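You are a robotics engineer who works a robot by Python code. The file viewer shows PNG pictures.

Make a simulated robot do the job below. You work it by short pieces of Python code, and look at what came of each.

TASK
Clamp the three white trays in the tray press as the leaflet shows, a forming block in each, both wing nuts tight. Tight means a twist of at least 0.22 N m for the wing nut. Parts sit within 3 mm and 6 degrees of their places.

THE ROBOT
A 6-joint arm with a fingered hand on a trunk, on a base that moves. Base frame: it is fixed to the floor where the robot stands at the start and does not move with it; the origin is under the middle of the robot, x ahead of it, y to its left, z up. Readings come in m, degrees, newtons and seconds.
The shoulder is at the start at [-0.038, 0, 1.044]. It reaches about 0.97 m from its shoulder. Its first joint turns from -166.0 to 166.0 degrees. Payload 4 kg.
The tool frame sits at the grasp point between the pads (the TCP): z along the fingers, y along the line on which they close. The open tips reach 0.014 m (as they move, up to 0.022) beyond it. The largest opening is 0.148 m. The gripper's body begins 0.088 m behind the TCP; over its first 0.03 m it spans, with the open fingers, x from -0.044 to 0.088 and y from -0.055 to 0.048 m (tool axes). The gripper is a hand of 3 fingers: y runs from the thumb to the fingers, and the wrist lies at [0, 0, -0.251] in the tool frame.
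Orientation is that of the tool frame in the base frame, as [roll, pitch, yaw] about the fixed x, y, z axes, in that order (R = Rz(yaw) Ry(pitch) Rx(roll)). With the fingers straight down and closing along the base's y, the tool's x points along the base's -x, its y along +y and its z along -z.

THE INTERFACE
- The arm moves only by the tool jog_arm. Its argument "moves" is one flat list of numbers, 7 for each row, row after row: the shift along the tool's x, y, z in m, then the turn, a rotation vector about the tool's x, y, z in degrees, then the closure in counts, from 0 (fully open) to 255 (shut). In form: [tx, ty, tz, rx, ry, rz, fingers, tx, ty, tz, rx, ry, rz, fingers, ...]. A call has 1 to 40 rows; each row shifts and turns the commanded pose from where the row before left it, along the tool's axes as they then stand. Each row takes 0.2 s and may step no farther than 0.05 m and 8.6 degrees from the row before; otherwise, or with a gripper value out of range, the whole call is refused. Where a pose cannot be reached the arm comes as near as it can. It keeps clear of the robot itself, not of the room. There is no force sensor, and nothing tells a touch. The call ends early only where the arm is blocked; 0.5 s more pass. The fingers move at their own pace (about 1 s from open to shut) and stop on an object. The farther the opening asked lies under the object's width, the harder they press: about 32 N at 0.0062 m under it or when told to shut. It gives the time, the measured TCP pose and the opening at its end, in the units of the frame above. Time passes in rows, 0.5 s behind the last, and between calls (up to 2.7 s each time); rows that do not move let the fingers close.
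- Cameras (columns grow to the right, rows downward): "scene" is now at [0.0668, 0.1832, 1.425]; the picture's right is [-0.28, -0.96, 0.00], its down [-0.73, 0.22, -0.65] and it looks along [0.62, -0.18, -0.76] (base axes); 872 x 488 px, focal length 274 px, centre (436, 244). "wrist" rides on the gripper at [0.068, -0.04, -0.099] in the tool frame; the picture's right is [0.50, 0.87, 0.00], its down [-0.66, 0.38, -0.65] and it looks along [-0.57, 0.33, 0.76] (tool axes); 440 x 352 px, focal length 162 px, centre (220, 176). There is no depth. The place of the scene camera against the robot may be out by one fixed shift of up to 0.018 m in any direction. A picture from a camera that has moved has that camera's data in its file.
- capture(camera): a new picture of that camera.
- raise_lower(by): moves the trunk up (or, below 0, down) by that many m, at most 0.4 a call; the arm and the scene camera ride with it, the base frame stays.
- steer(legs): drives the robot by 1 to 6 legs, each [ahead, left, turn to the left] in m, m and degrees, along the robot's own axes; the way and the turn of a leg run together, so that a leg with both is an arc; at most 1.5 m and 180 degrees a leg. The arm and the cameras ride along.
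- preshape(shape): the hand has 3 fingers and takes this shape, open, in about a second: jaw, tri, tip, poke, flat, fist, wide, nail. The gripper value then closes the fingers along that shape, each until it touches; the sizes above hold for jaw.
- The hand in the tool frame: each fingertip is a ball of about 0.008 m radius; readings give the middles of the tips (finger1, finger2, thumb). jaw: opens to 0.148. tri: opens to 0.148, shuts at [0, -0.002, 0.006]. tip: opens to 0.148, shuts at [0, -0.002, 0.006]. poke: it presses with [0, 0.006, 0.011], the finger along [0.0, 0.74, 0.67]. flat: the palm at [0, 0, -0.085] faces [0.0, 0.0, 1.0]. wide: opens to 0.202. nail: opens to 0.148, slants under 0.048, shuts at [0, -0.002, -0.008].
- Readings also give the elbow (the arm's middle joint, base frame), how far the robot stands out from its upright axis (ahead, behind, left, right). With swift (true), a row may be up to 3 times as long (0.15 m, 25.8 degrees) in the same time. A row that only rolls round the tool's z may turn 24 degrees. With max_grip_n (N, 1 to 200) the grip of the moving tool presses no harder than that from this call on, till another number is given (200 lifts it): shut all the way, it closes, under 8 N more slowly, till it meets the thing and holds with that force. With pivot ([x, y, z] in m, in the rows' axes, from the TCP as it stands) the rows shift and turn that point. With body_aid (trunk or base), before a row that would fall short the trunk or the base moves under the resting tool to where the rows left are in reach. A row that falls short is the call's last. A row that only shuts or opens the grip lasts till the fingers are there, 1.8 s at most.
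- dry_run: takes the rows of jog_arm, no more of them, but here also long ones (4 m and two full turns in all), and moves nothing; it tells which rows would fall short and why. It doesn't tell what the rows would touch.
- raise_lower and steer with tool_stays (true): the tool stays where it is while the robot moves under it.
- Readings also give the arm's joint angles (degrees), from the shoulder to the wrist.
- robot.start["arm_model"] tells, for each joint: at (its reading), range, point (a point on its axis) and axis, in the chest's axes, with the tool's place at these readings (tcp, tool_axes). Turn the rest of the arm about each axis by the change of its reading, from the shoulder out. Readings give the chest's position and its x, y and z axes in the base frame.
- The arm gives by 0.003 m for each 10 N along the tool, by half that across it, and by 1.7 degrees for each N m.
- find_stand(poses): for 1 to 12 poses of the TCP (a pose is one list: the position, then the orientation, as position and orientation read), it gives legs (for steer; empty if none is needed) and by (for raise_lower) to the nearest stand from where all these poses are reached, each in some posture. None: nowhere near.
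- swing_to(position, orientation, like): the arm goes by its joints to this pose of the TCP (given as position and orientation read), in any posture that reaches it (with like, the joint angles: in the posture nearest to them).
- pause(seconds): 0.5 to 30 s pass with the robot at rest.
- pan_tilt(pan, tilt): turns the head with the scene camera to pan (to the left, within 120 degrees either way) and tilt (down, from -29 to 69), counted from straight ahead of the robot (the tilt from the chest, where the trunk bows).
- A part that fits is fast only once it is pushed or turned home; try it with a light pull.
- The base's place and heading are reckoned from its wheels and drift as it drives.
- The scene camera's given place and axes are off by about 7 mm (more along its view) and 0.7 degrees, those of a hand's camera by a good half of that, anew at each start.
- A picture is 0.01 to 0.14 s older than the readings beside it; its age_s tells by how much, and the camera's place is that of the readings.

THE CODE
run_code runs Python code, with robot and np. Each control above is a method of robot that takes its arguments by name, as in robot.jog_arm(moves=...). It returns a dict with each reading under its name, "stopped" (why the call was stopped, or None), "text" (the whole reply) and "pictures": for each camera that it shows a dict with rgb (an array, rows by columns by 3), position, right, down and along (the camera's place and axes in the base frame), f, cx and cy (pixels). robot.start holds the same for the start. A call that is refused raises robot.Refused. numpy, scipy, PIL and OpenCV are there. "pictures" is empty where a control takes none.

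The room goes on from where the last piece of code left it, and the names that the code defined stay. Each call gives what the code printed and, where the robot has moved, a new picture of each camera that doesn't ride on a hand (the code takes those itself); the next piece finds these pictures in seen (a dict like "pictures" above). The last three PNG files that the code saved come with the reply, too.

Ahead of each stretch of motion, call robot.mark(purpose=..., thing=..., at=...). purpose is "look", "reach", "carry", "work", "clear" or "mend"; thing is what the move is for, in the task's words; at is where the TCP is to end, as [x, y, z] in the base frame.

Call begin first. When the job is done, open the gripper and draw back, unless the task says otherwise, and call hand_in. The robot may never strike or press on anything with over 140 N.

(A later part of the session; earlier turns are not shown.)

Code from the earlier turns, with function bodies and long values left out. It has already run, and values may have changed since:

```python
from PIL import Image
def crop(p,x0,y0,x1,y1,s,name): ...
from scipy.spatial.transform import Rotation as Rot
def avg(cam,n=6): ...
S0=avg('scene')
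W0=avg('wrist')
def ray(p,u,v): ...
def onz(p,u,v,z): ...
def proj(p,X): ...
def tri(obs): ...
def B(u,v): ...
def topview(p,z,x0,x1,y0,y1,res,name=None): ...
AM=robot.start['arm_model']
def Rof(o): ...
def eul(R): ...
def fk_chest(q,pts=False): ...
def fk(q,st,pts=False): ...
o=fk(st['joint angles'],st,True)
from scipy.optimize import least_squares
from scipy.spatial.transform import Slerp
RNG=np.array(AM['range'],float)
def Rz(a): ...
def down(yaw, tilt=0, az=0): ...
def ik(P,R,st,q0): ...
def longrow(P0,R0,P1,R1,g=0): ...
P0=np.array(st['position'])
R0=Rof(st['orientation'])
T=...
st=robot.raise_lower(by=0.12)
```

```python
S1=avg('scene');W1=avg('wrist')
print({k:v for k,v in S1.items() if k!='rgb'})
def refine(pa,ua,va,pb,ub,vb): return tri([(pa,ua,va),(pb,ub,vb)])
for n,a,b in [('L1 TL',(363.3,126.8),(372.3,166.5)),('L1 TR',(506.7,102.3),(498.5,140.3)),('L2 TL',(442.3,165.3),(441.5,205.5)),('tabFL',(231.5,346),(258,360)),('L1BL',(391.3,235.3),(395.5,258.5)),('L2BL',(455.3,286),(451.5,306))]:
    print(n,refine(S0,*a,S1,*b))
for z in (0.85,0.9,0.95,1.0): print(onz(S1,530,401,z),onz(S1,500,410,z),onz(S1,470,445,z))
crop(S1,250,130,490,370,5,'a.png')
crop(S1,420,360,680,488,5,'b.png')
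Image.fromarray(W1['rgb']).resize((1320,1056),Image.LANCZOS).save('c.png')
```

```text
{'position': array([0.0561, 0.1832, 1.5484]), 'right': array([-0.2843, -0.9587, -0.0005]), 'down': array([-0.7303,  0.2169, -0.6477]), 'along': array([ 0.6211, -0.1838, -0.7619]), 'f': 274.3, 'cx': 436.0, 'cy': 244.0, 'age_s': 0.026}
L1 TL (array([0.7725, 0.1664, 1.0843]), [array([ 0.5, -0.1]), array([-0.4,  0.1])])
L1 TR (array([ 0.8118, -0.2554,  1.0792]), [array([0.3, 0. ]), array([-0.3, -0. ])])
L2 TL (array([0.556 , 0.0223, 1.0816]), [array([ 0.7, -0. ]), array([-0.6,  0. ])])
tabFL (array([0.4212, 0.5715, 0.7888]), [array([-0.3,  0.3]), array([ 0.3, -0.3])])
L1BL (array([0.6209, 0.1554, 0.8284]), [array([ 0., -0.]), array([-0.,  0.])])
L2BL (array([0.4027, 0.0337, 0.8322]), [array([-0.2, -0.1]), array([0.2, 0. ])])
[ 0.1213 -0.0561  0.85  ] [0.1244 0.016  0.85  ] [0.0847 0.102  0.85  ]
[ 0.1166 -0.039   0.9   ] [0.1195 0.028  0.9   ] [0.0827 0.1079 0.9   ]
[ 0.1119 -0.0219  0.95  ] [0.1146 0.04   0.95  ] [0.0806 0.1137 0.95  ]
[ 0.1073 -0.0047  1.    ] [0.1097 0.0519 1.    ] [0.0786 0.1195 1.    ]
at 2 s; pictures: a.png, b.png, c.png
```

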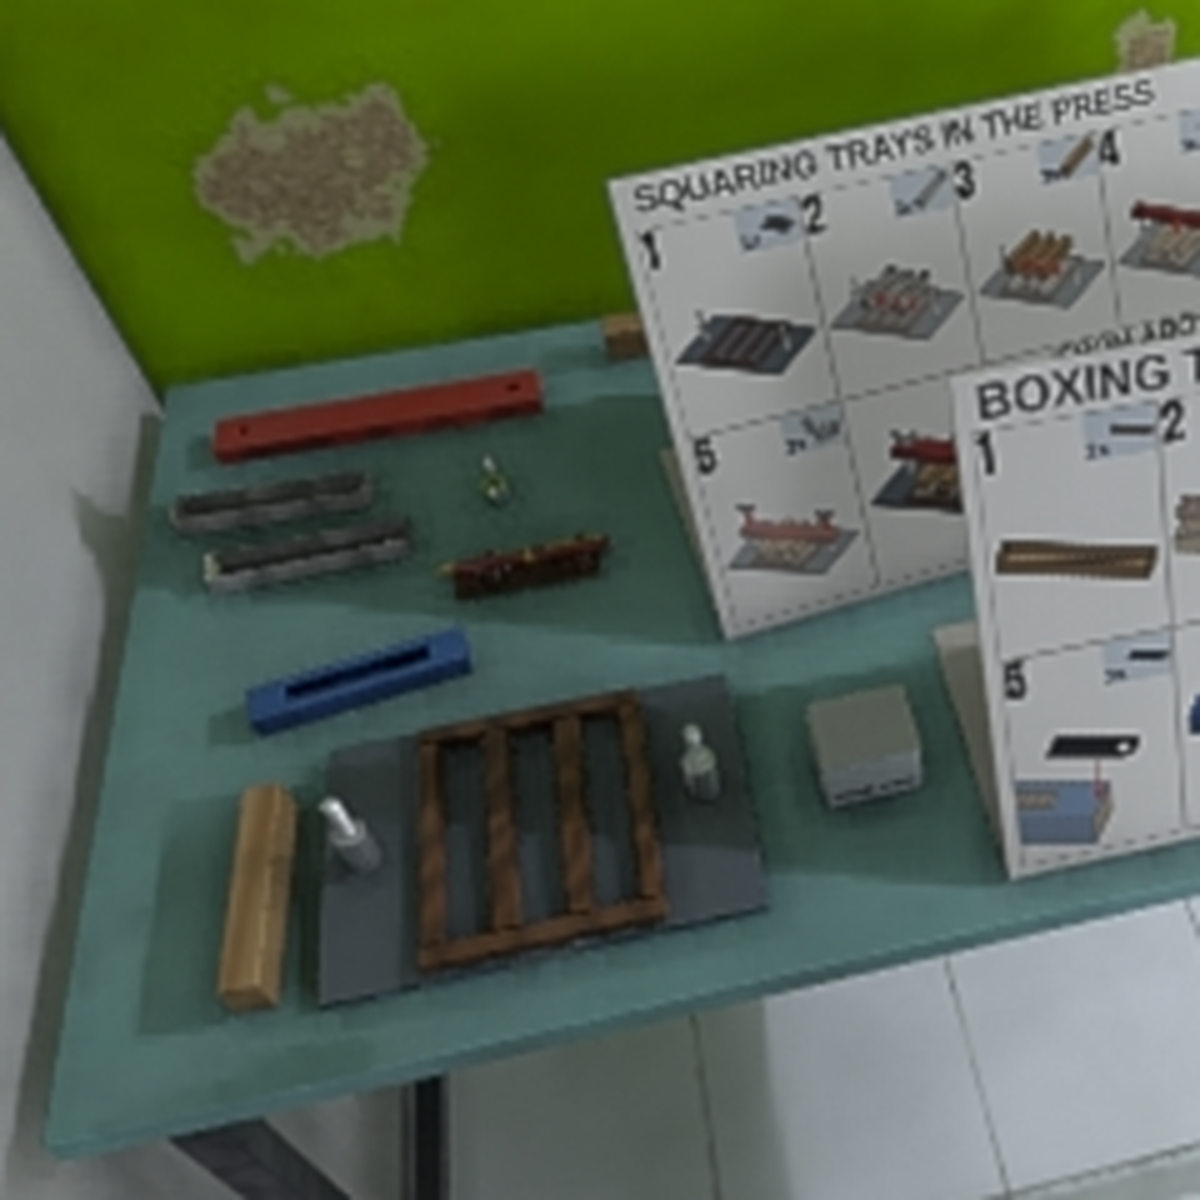

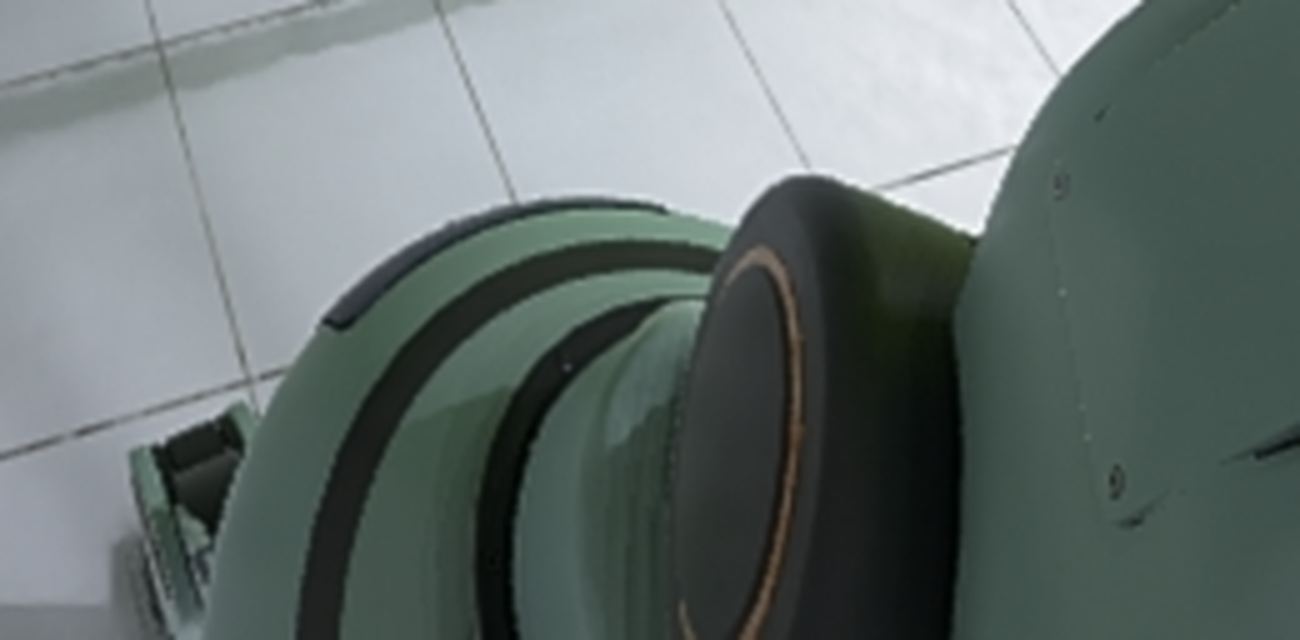

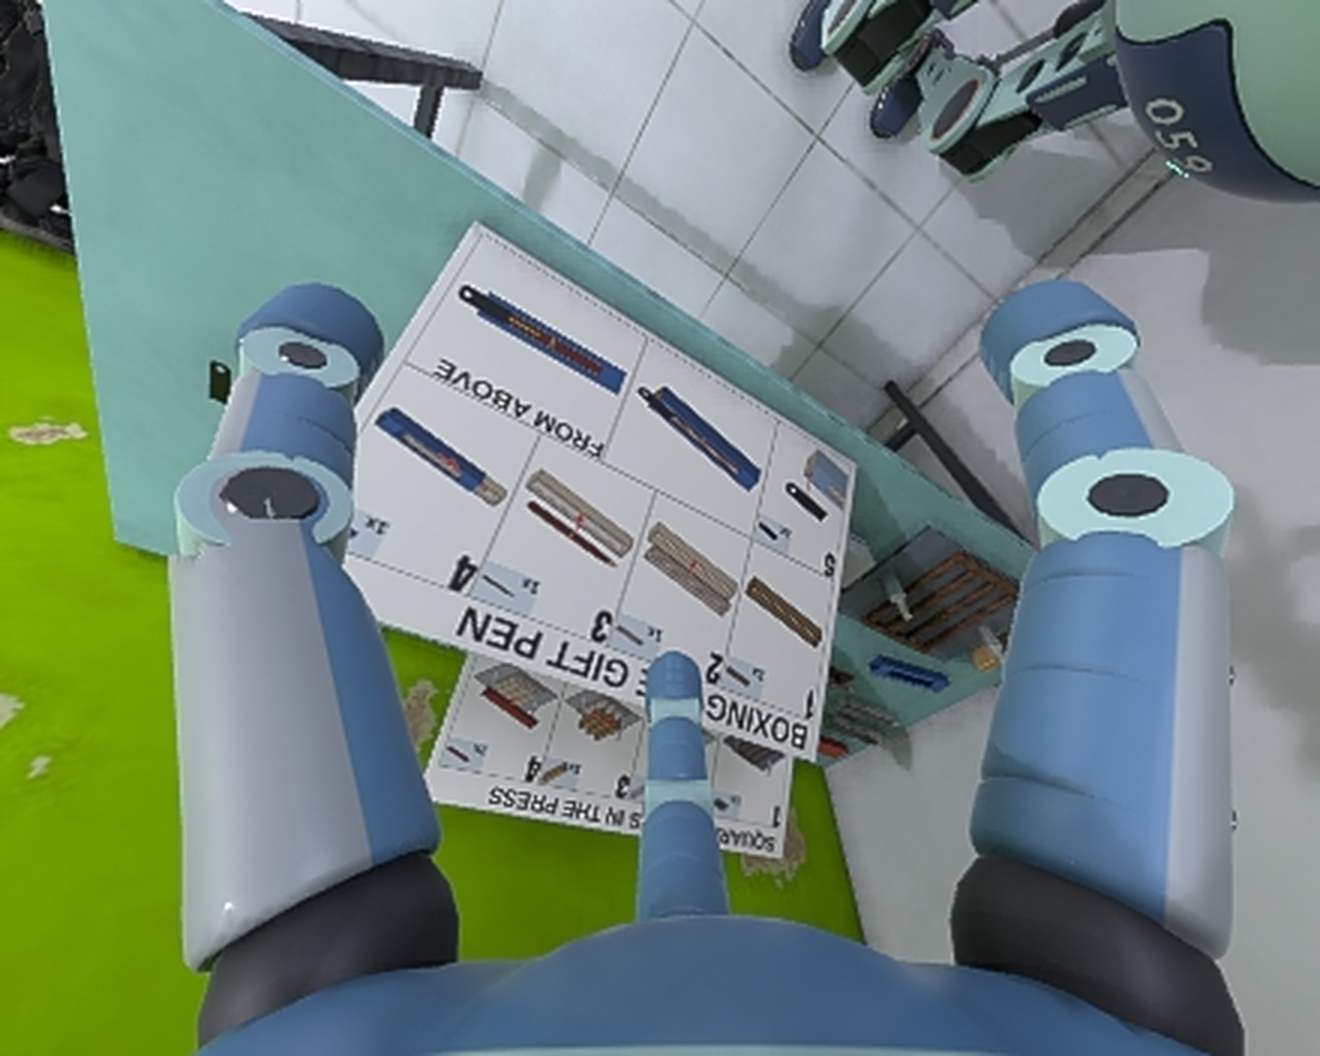

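```python
robot.mark(purpose='reach',thing='white trays',at=[0.54,-0.08,1.15])
st=robot.steer(legs=[[0.225,0.165,0]]);print(st['text'])
S2=avg('scene');W2=avg('wrist')
print({k:v for k,v in S2.items() if k!='rgb'})
crop(S2,300,140,600,420,4,'a.png')
Image.fromarray(W2['rgb']).resize((1320,1056),Image.LANCZOS).save('c.png')
```

```text
clock: 4.5
position: [0.5437, -0.0752, 1.152]
orientation: [-179.9, 0.1, -179.8]
opening: 0.1478
shape: jaw
fingertips: [[0.071, 0.0406, 0.0062], [-0.0712, 0.0414, 0.0054], [-0.001, -0.0819, 0.0065]]
joint angles: [39.0, 4.0, 0.0, 111.4, 3.0, 61.3, -130.4]
elbow: [0.2942, 0.1303, 1.5351]
trunk travel left (down, up): [-0.316, 0.001]
robot x, y, heading: [0.2249, 0.17, 0.0]
stands out: [0.4, 0.26, 0.352, 0.338]
chest position: [0.191, 0.1701, 1.1701]
chest axes: [[0.9976, 0.0019, -0.0697], [-0.0019, 1.0, -0.0001], [0.0697, 0.0003, 0.9976]]
head pan, tilt: [-16.5, 49.7]
{'position': array([0.2842, 0.3541, 1.5484]), 'right': array([-0.2824, -0.9593,  0.0002]), 'down': array([-0.732 ,  0.2154, -0.6463]), 'along': array([ 0.62  , -0.1827, -0.763 ]), 'f': 274.3, 'cx': 436.0, 'cy': 244.0, 'age_s': 0.052}
at 5 s; pictures: scene, a.png, c.png
```

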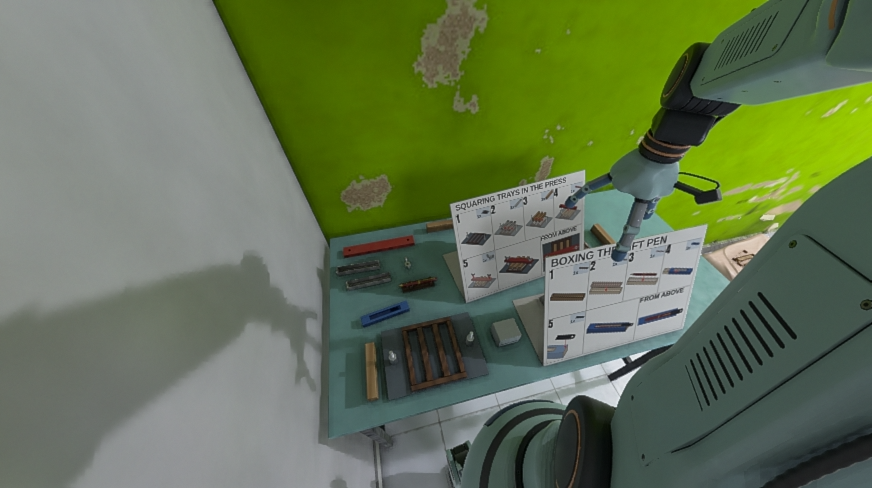

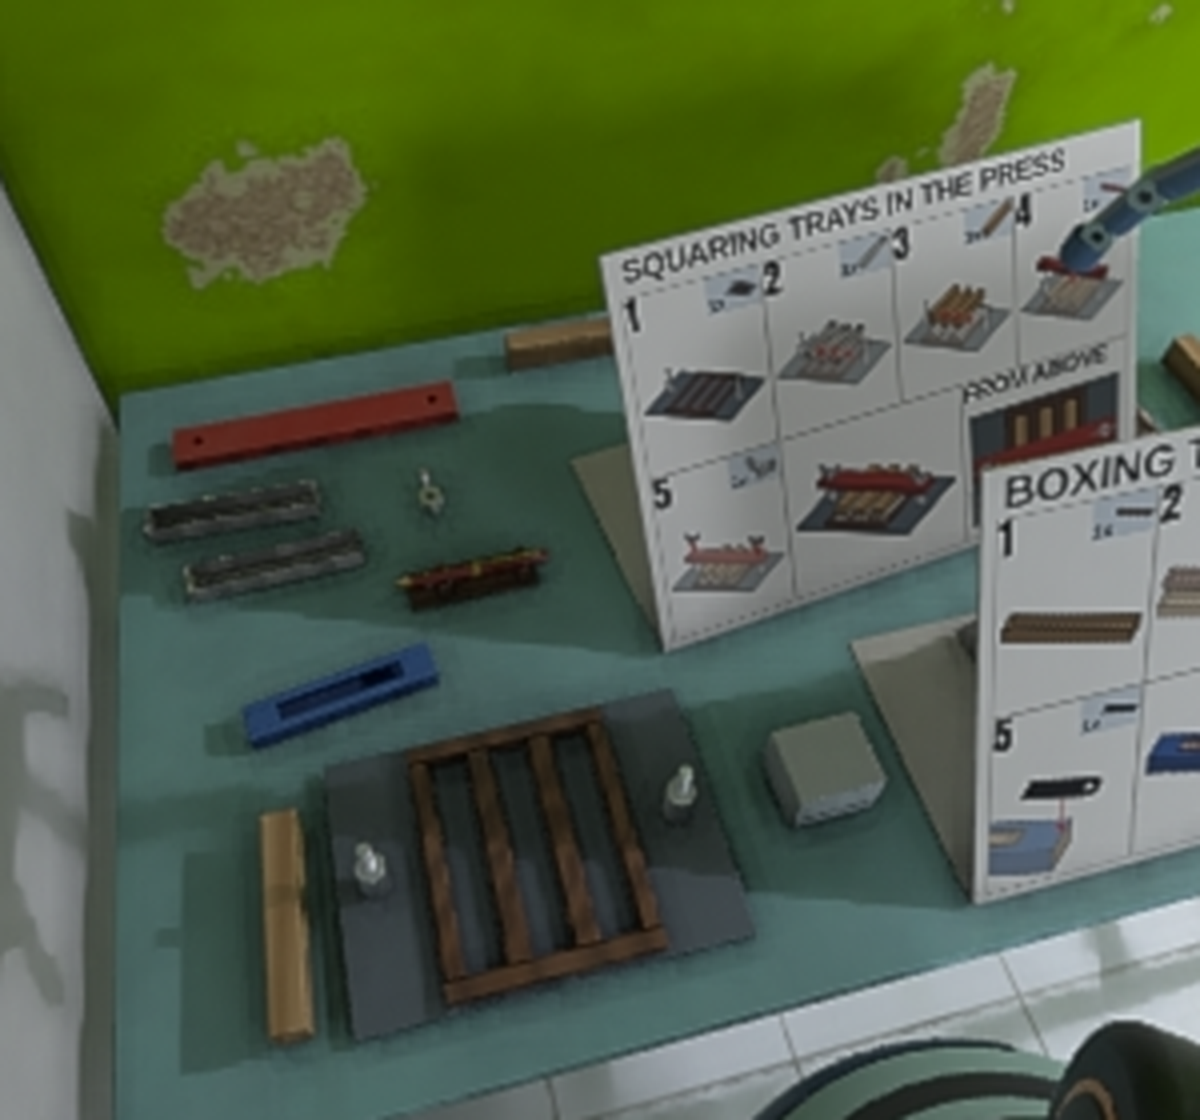

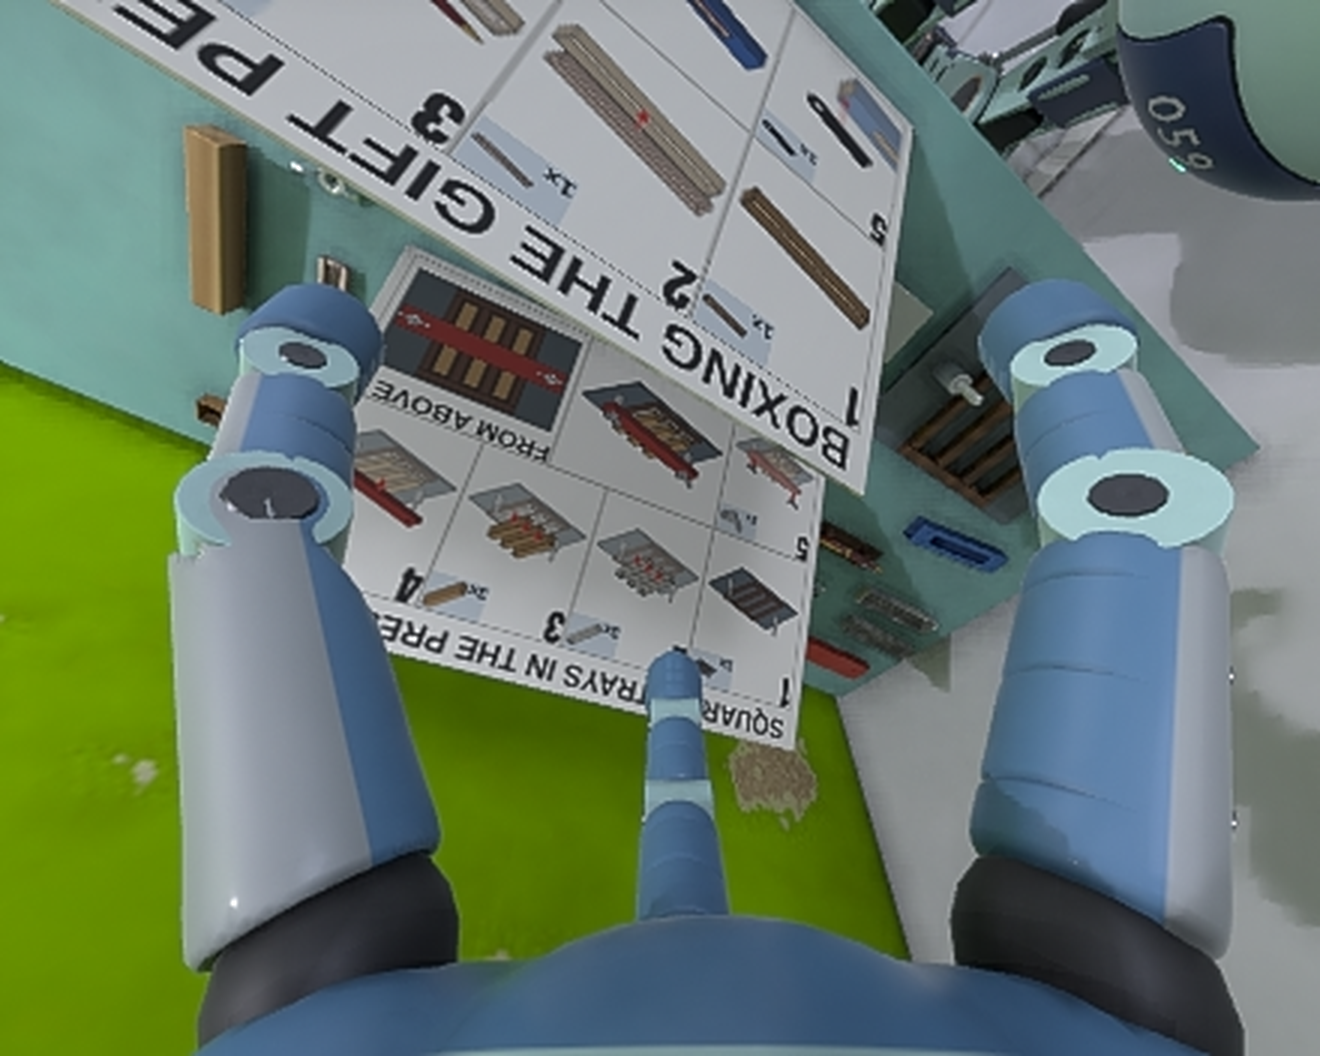

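```python
crop(W2,40,20,160,160,8,'a.png')
im=Image.fromarray(W2['rgb'][75:255,115:285]).rotate(180).resize((170*8,180*8),Image.LANCZOS);im.save('b.png')
crop(S2,530,170,700,290,8,'c.png')
for n,uv in dict(blkA=(215,140),blkB=(222,305),nut=(330,180),chan=(333,262),pentray=(205,408)).items(): print(n,onz(W2,uv[0]/3,uv[1]/3,0.84))
```

```text
blkA [ 0.6377 -0.3605  0.84  ]
blkB [ 0.7554 -0.3573  0.84  ]
nut [ 0.623  -0.2922  0.84  ]
chan [ 0.6772 -0.2842  0.84  ]
pentray [ 0.8678 -0.3716  0.84  ]
at 5 s; pictures: a.png, b.png, c.png
```

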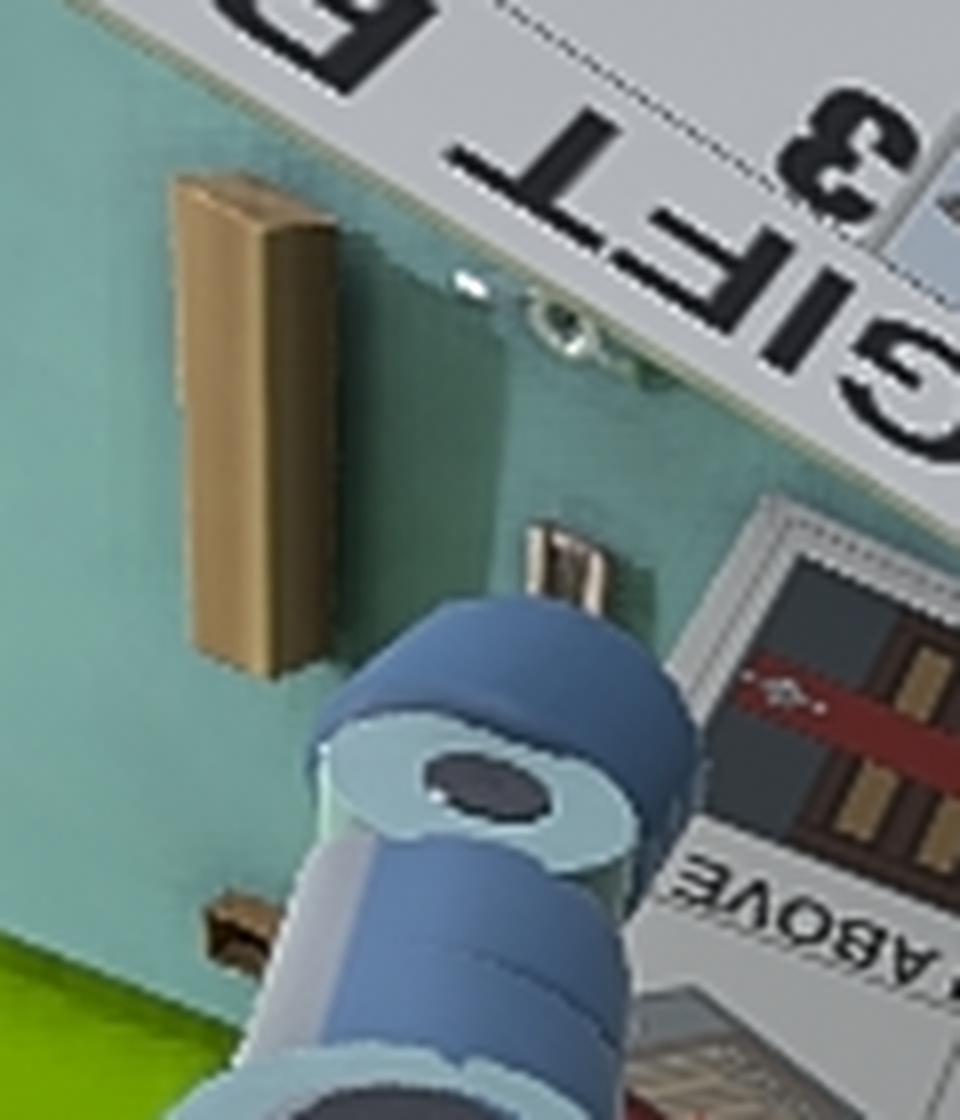

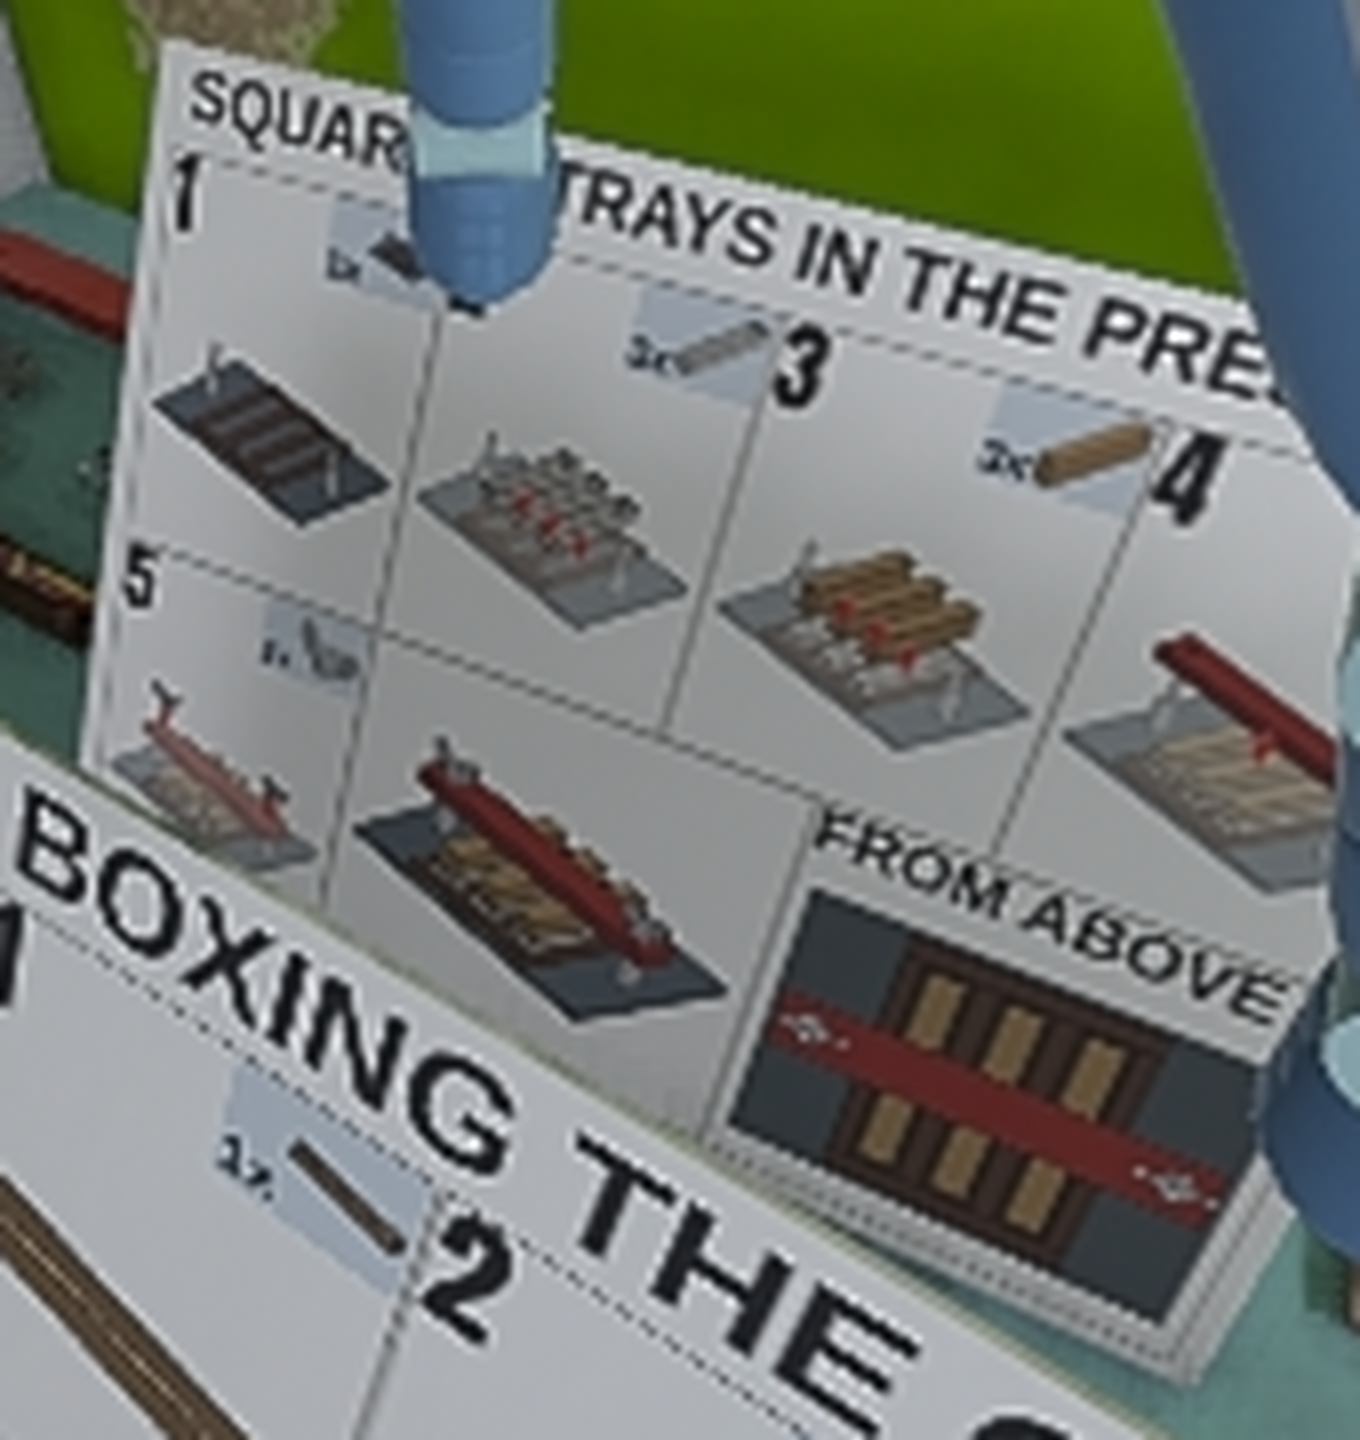

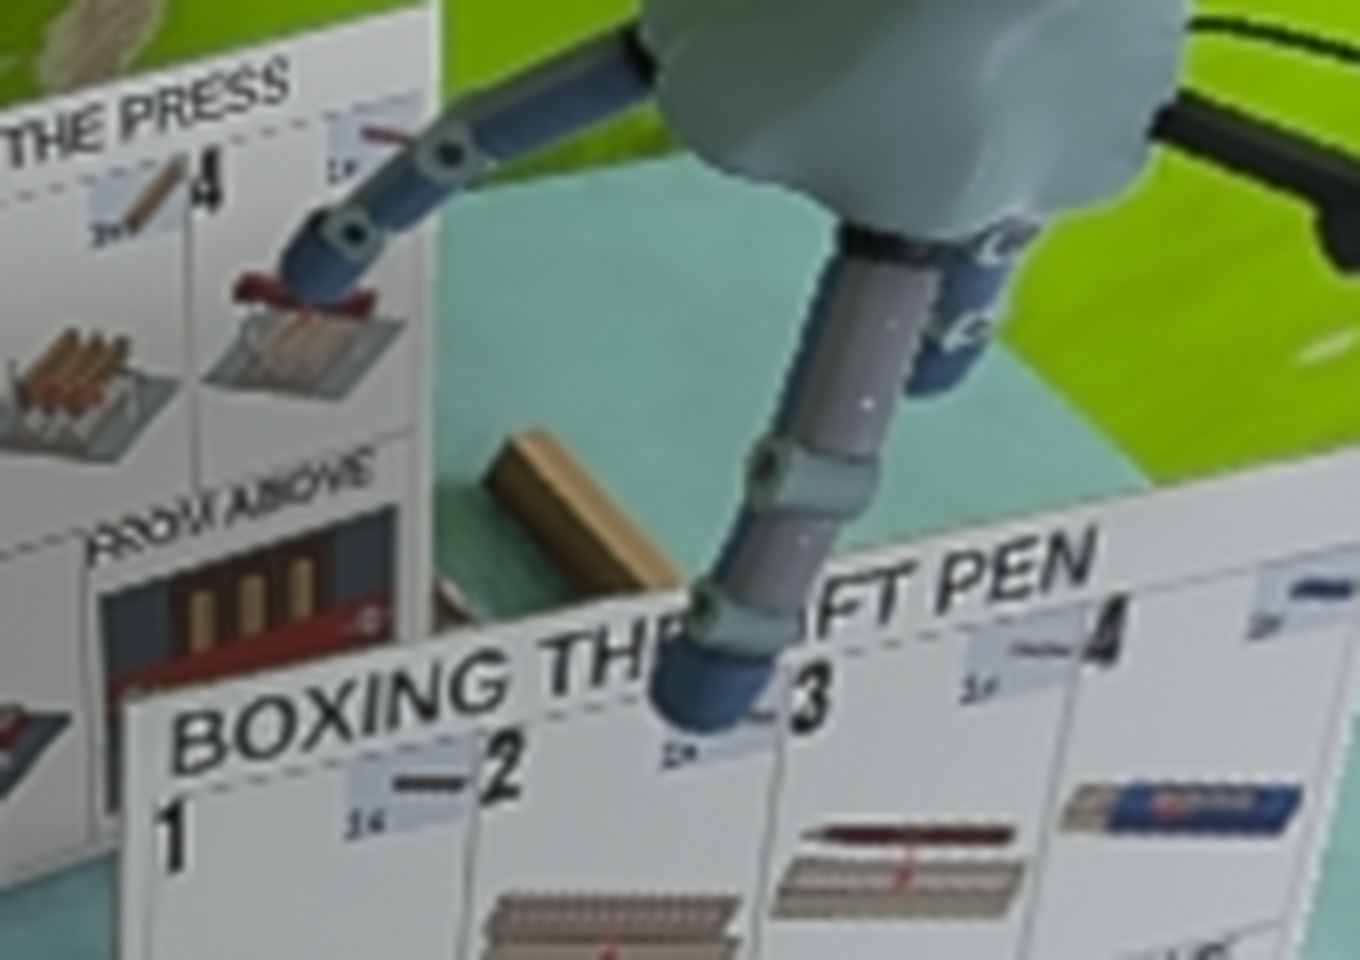

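```python
import pickle
VIEWS={'W0':(W0,robot.start),'W2':(W2,st)}
def pose(s=None):
    s=s or st
    return np.array(s['position'],float),Rof(s['orientation'])
def plan(way,start=None,g0=None,step=0.04,astep=7.5,blend=0.03,ease=True):
    """way: list of (P,R,g). Returns poses sampled per row along a rounded path."""
    P0,R0=start or pose()
    g0=G if g0 is None else g0
    Ps=[np.array(P0,float)];Rs=[R0];gs=[g0]
    for w in way:
        Ps.append(np.array(w[0],float));Rs.append(w[1] if w[1] is not None else Rs[-1]);gs.append(w[2] if len(w)>2 and w[2] is not None else gs[-1])
    L=[0]
    for i in range(1,len(Ps)):
        rv=np.degrees(Rot.from_matrix(Rs[i-1].T@Rs[i]).as_rotvec())
        L.append(L[-1]+max(np.linalg.norm(Ps[i]-Ps[i-1])/step,np.linalg.norm(rv)/astep,1e-3))
    L=np.array(L);sl=Slerp(L,Rot.from_matrix(Rs));Ps=np.array(Ps)
    tot=L[-1]
    if ease and tot>1.5:
        n=int(np.ceil(tot+1.2));w=np.ones(n);w[0]=0.55;w[-1]=0.3
        if n>3:w[-2]=0.75
    else:
        n=max(1,int(np.ceil(tot)));w=np.ones(n)
    s=np.cumsum(w)/w.sum()*tot
    out=[]
    for x in s:
        x=min(x,tot);b=min(blend/step,x,tot-x);xs=np.linspace(x-b,x+b,9)
        P=np.array([np.interp(xs,L,Ps[:,k]).mean() for k in range(3)])
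        out.append((P,sl([x])[0].as_matrix(),float(np.interp(x,L,gs))))
    return (P0,R0),out
def rows_of(pl):
    (P,R),out=pl;rows=[]
    for P1,R1,g in out:
        rows+=longrow(P,R,P1,R1,int(round(g)));P,R=P1,R1
    return [float(x) for x in rows]
G=0
LEAF=[np.array([[0.622,0.155,0.828],[0.772,0.166,1.084],[0.80,-0.255,1.082],[0.65,-0.265,0.828]]),np.array([[0.405,0.033,0.828],[0.556,0.022,1.082],[0.535,-0.397,1.082],[0.385,-0.386,0.828]])]
def leafpts():
    o=[]
    for Q in LEAF:
        a,b=np.meshgrid(np.linspace(0,1,31),np.linspace(0,1,43));a=a.ravel()[:,None];b=b.ravel()[:,None]
        o.append((Q[0]*(1-a)+Q[1]*a)*(1-b)+(Q[3]*(1-a)+Q[2]*a)*b)
    return np.vstack(o)
LP=leafpts()
def segd(X,a,b):
    d=b-a;t=np.clip((X-a)@d/(d@d+1e-12),0,1);return np.linalg.norm(X-a-t[:,None]*d,axis=1).min()
def clearance(q,s,r_tip=0.082):
    p,R,J=fk(q,s,True);T=lambda v:p+R@np.array(v)
    caps={'upper':(J[2],J[3],0.075),'fore':(J[4],J[5],0.055),'wrist':(J[5],T([0,0,-0.17]),0.05),'palm':(T([0,0,-0.13]),T([0,0,-0.11]),0.056),'cam':(T([0.03,-0.02,-0.13]),T([0.075,-0.044,-0.108]),0.025)}
    for n,d in zip(('f1','f2','th'),([.866,.5],[-.866,.5],[0,-1])):
        caps[n]=(T([d[0]*.04,d[1]*.04,-.09]),T([d[0]*max(r_tip,.035),d[1]*max(r_tip,.035),0.004]),0.016)
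    c={k:segd(LP,a,b)-r for k,(a,b,r) in caps.items()}
    k=min(c,key=c.get);return k,round(c[k],3)
def check(pl,s=None,verbose=False):
    s=s or st;q=np.array(s['joint angles']);worst=('',9);emax=0;qs=[]
    for P,R,g in pl[1]:
        q,e=ik(P,R,s,q);c=clearance(q,s,0.082-0.074*g/255);emax=max(emax,e);qs.append(q)
        if verbose:print(P.round(3),q.round(0),round(e,3),c)
        if c[1]<worst[1]:worst=c+(P.round(3),)
    print('rows',len(pl[1]),'ik err',round(emax,3),'leaflet clearance',worst,'q end',q.round(0))
    return np.array(qs)
def run(pl,**kw):
    global st,G,CMD
    rows=rows_of(pl)
    for i in range(0,len(rows),280):
        st=robot.jog_arm(moves=rows[i:i+280],**kw)
        if st['stopped']: print('STOPPED',st['stopped'],st['text']);break
    G=int(rows[-1]);CMD=pl[1][-1][:2]
    P,R=pose()
    print('t',st['clock'],'pos',P,'ori',st['orientation'],'err mm',((P-CMD[0])*1000).round(1),'deg',np.degrees(Rot.from_matrix(R@CMD[1].T).as_rotvec()).round(2),'open',st['opening'],'tips',st['fingertips'],'q',st['joint angles'])
def snap(name,cam='wrist',n=4,s=3,show=True):
    p=avg(cam,n);VIEWS[name]=(p,st)
    if show: Image.fromarray(p['rgb']).resize((p['rgb'].shape[1]*s,p['rgb'].shape[0]*s),Image.LANCZOS).save(name+'.png')
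    return p
pl=plan([([0.81,0.10,1.16],down(75),0)])
check(pl);print(robot.dry_run(moves=rows_of(pl))['text'])
robot.mark(purpose='look',thing='third white tray',at=[0.81,0.10,1.16])
run(pl);W3=snap('W3')
```

```text
rows 16 ik err 0.0 leaflet clearance ('th', np.float64(0.051), array([ 0.554, -0.069,  1.152])) q end [ 7. 31.  0. 68.  1. 77.  8.]
every row is in reach
fingertips at the last pose, as now bent (base frame): [[0.868, 0.157, 1.156], [0.831, 0.02, 1.156], [0.731, 0.12, 1.156]]
t 8.0 pos [0.8094 0.099  1.1622] ori [179.8, 0.0, 74.7] err mm [-0.6 -1.   2.2] deg [-0.05 -0.19 -0.3 ] open 0.1478 tips [[0.071, 0.0406, 0.0062], [-0.0712, 0.0414, 0.0054], [-0.001, -0.0819, 0.0065]] q [7.3, 31.4, 0.0, 67.2, 0.5, 77.2, 8.0]
at 8 s; pictures: scene, W3.png
```

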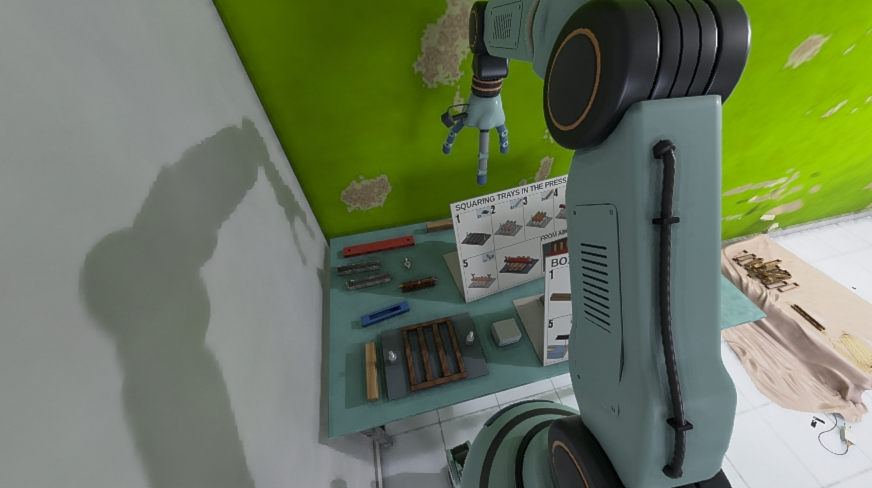

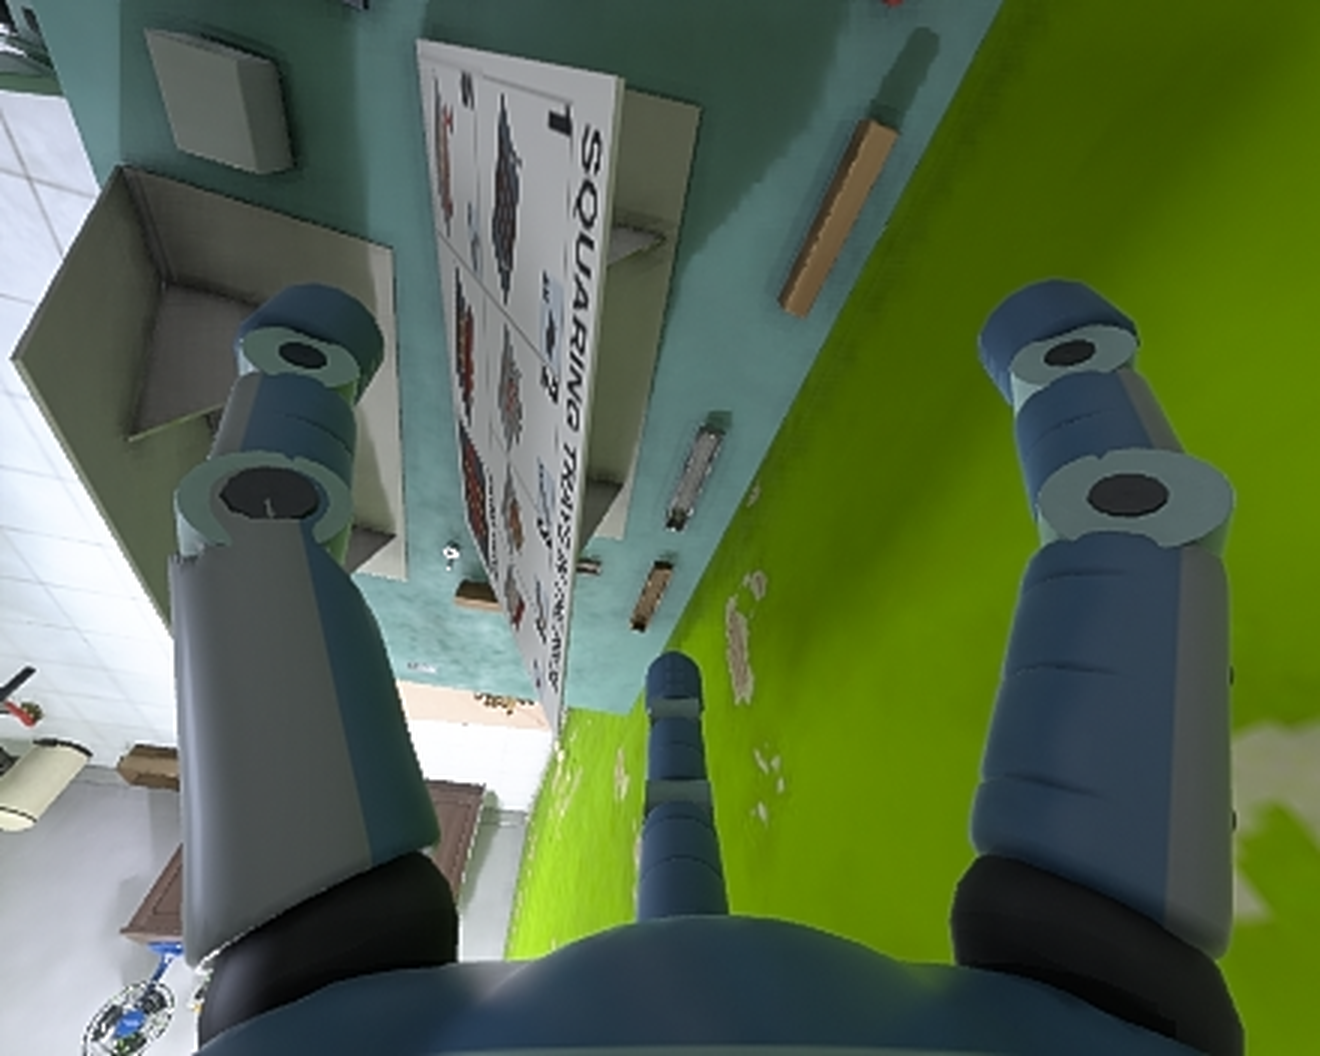

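```python
for n,uv in dict(t3a=(712,428),t3b=(675,527),blk2a=(883,122),blk2b=(793,310),nut2=(451,553),pt_a=(665,565),pt_b=(637,628)).items(): print(n,onz(W3,uv[0]/3,uv[1]/3,0.845))
for n,uv in dict(stand1a=(700,106),stand1b=(627,537),L1BL=(417,40),stand2a=(392,249),stand2b=(407,578),L2BL=(120,167),tabback=(1000,3),tabback2=(632,710)).items(): print(n,onz(W3,uv[0]/3,uv[1]/3,0.827))
print('L1TL',tri([(W3,620/3,76/3),(W2,797/3,749/3)]))
print('L1TL',tri([(W3,620/3,76/3),(S2,300+601/4,140+255/4)]))
print('L1TR',tri([(W3,560/3,738/3),(S2,300+1141/4,140+120/4),(W1,424/3,801/3)]))
print('L2TL',tri([(W3,14/3,357/3),(W2,865/3,493/3)]))
print('L1BL',tri([(W3,417/3,40/3),(S2,300+664/4,140+652/4)]))
print('nut2',tri([(W3,451/3,553/3),(W2,40+562/8,20+325/8)]))
crop(W3,190,120,270,220,12,'a.png')
```

```text
t3a [ 0.8984 -0.0358  0.845 ]
t3b [ 0.8984 -0.1655  0.845 ]
blk2a [0.9344 0.207  0.845 ]
blk2b [0.9275 0.0835 0.845 ]
nut2 [ 0.6537 -0.2707  0.845 ]
pt_a [ 0.9033 -0.227   0.845 ]
pt_b [ 0.898  -0.3551  0.845 ]
stand1a [0.8169 0.1843 0.827 ]
stand1b [ 0.8518 -0.21    0.827 ]
L1BL [0.6349 0.169  0.827 ]
stand2a [0.6088 0.0418 0.827 ]
stand2b [ 0.5923 -0.3506  0.827 ]
L2BL [0.426  0.0475 0.827 ]
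tabback [0.9795 0.2762 0.827 ]
tabback2 [ 0.946  -0.6049  0.827 ]
L1TL (array([0.7727, 0.1849, 1.0635]), [array([-3.4, -7.4]), array([-2.2,  0.1])])
L1TL (array([0.7765, 0.1764, 1.0883]), [array([-3. ,  6.3]), array([-1.8, -0.1])])
L1TR (array([ 0.8071, -0.2361,  1.0721]), [array([-1.9,  2.6]), array([-5. ,  4.3]), array([-3.8,  2.6])])
L2TL (array([0.549 , 0.0369, 1.0629]), [array([-5.2, -2.4]), array([-3.2,  0. ])])
L1BL (array([0.6322, 0.1646, 0.8234]), [array([-0.6,  2.8]), array([-1.5,  0.1])])
nut2 (array([ 0.6393, -0.3095,  0.8052]), [array([-0.4, -0.8]), array([-1.6,  0.5])])
at 8 s; pictures: a.png
```

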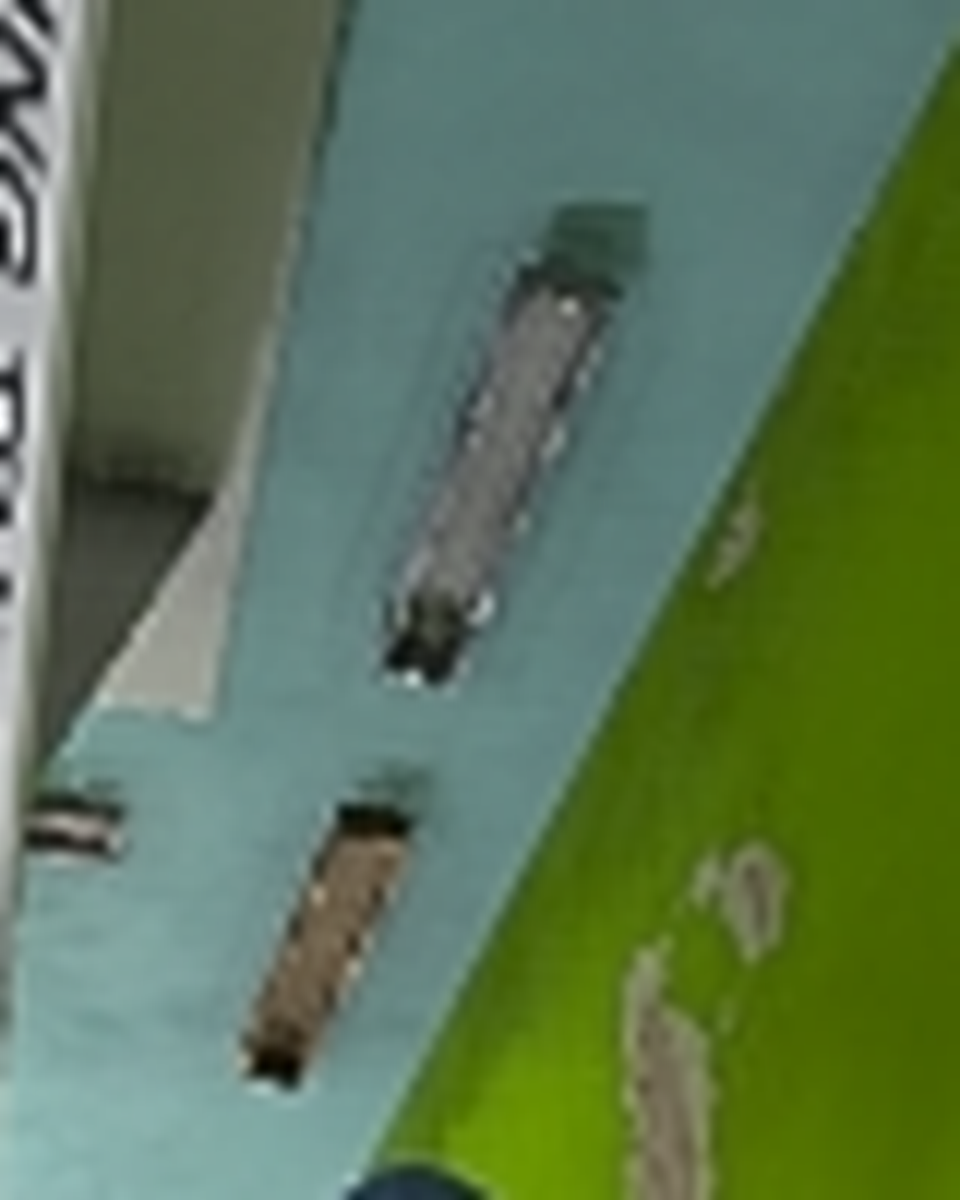

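```python
S3=snap('S3','scene',show=False)
VIEWS['S0']=(S0,robot.start);VIEWS['S2']=(S2,VIEWS['W2'][1])
from PIL import ImageDraw
def tips_w(s):
    P,R=pose(s);return P+np.array(s['fingertips'])@R.T
def show(p,box,s,name,pts=(),lines=(),circles=(),gain=1.0,grid=0):
    x0,y0,x1,y1=box
    rgb=p['rgb'][y0:y1,x0:x1]
    if gain!=1: rgb=np.clip(rgb*float(gain),0,255).astype(np.uint8)
    im=Image.fromarray(rgb).resize(((x1-x0)*s,(y1-y0)*s),Image.BICUBIC);d=ImageDraw.Draw(im)
    f=lambda uv:((uv[0]-x0)*s,(uv[1]-y0)*s)
    for X in pts:
        u,v=f(proj(p,X));d.line([u-5,v,u+5,v],fill='red');d.line([u,v-5,u,v+5],fill='red')
    for L in lines:
        d.line([f(proj(p,X)) for X in L],fill=(255,255,0))
    for X,r in circles:
        a=np.array(X)-p['position'];a/=np.linalg.norm(a);b=np.cross(a,[0.3,0.2,1]);b/=np.linalg.norm(b);c=np.cross(a,b)
        d.line([f(proj(p,X+r*(b*np.cos(t)+c*np.sin(t)))) for t in np.linspace(0,2*np.pi,40)],fill='red')
    if grid:
        for u in range(int(np.ceil(x0/grid))*grid,x1,grid): d.line([(u-x0)*s,0,(u-x0)*s,10],fill='white');d.text(((u-x0)*s+2,10),str(u),fill='white')
        for v in range(int(np.ceil(y0/grid))*grid,y1,grid): d.line([0,(v-y0)*s,10,(v-y0)*s],fill='white');d.text((12,(v-y0)*s-5),str(v),fill='white')
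    if name: im.save(name)
    return im
J=fk(st['joint angles'],st,True)[2]
show(S3,(420,0,580,200),6,'a.png',circles=[(t,0.008) for t in tips_w(st)]+[(J[5],0.04)],lines=[J[2:]])
s0=robot.start;J=fk(s0['joint angles'],s0,True)[2]
show(S0,(550,0,872,280),4,'b.png',circles=[(t,0.008) for t in tips_w(s0)]+[(J[5],0.04),(J[5]*.5+J[4]*.5,0.04)],lines=[J[4:]])
show(W3,(0,0,440,352),3,'c.png',circles=[(t,0.008) for t in tips_w(st)])
```

```text
at 8 s; pictures: a.png, b.png, c.png
```

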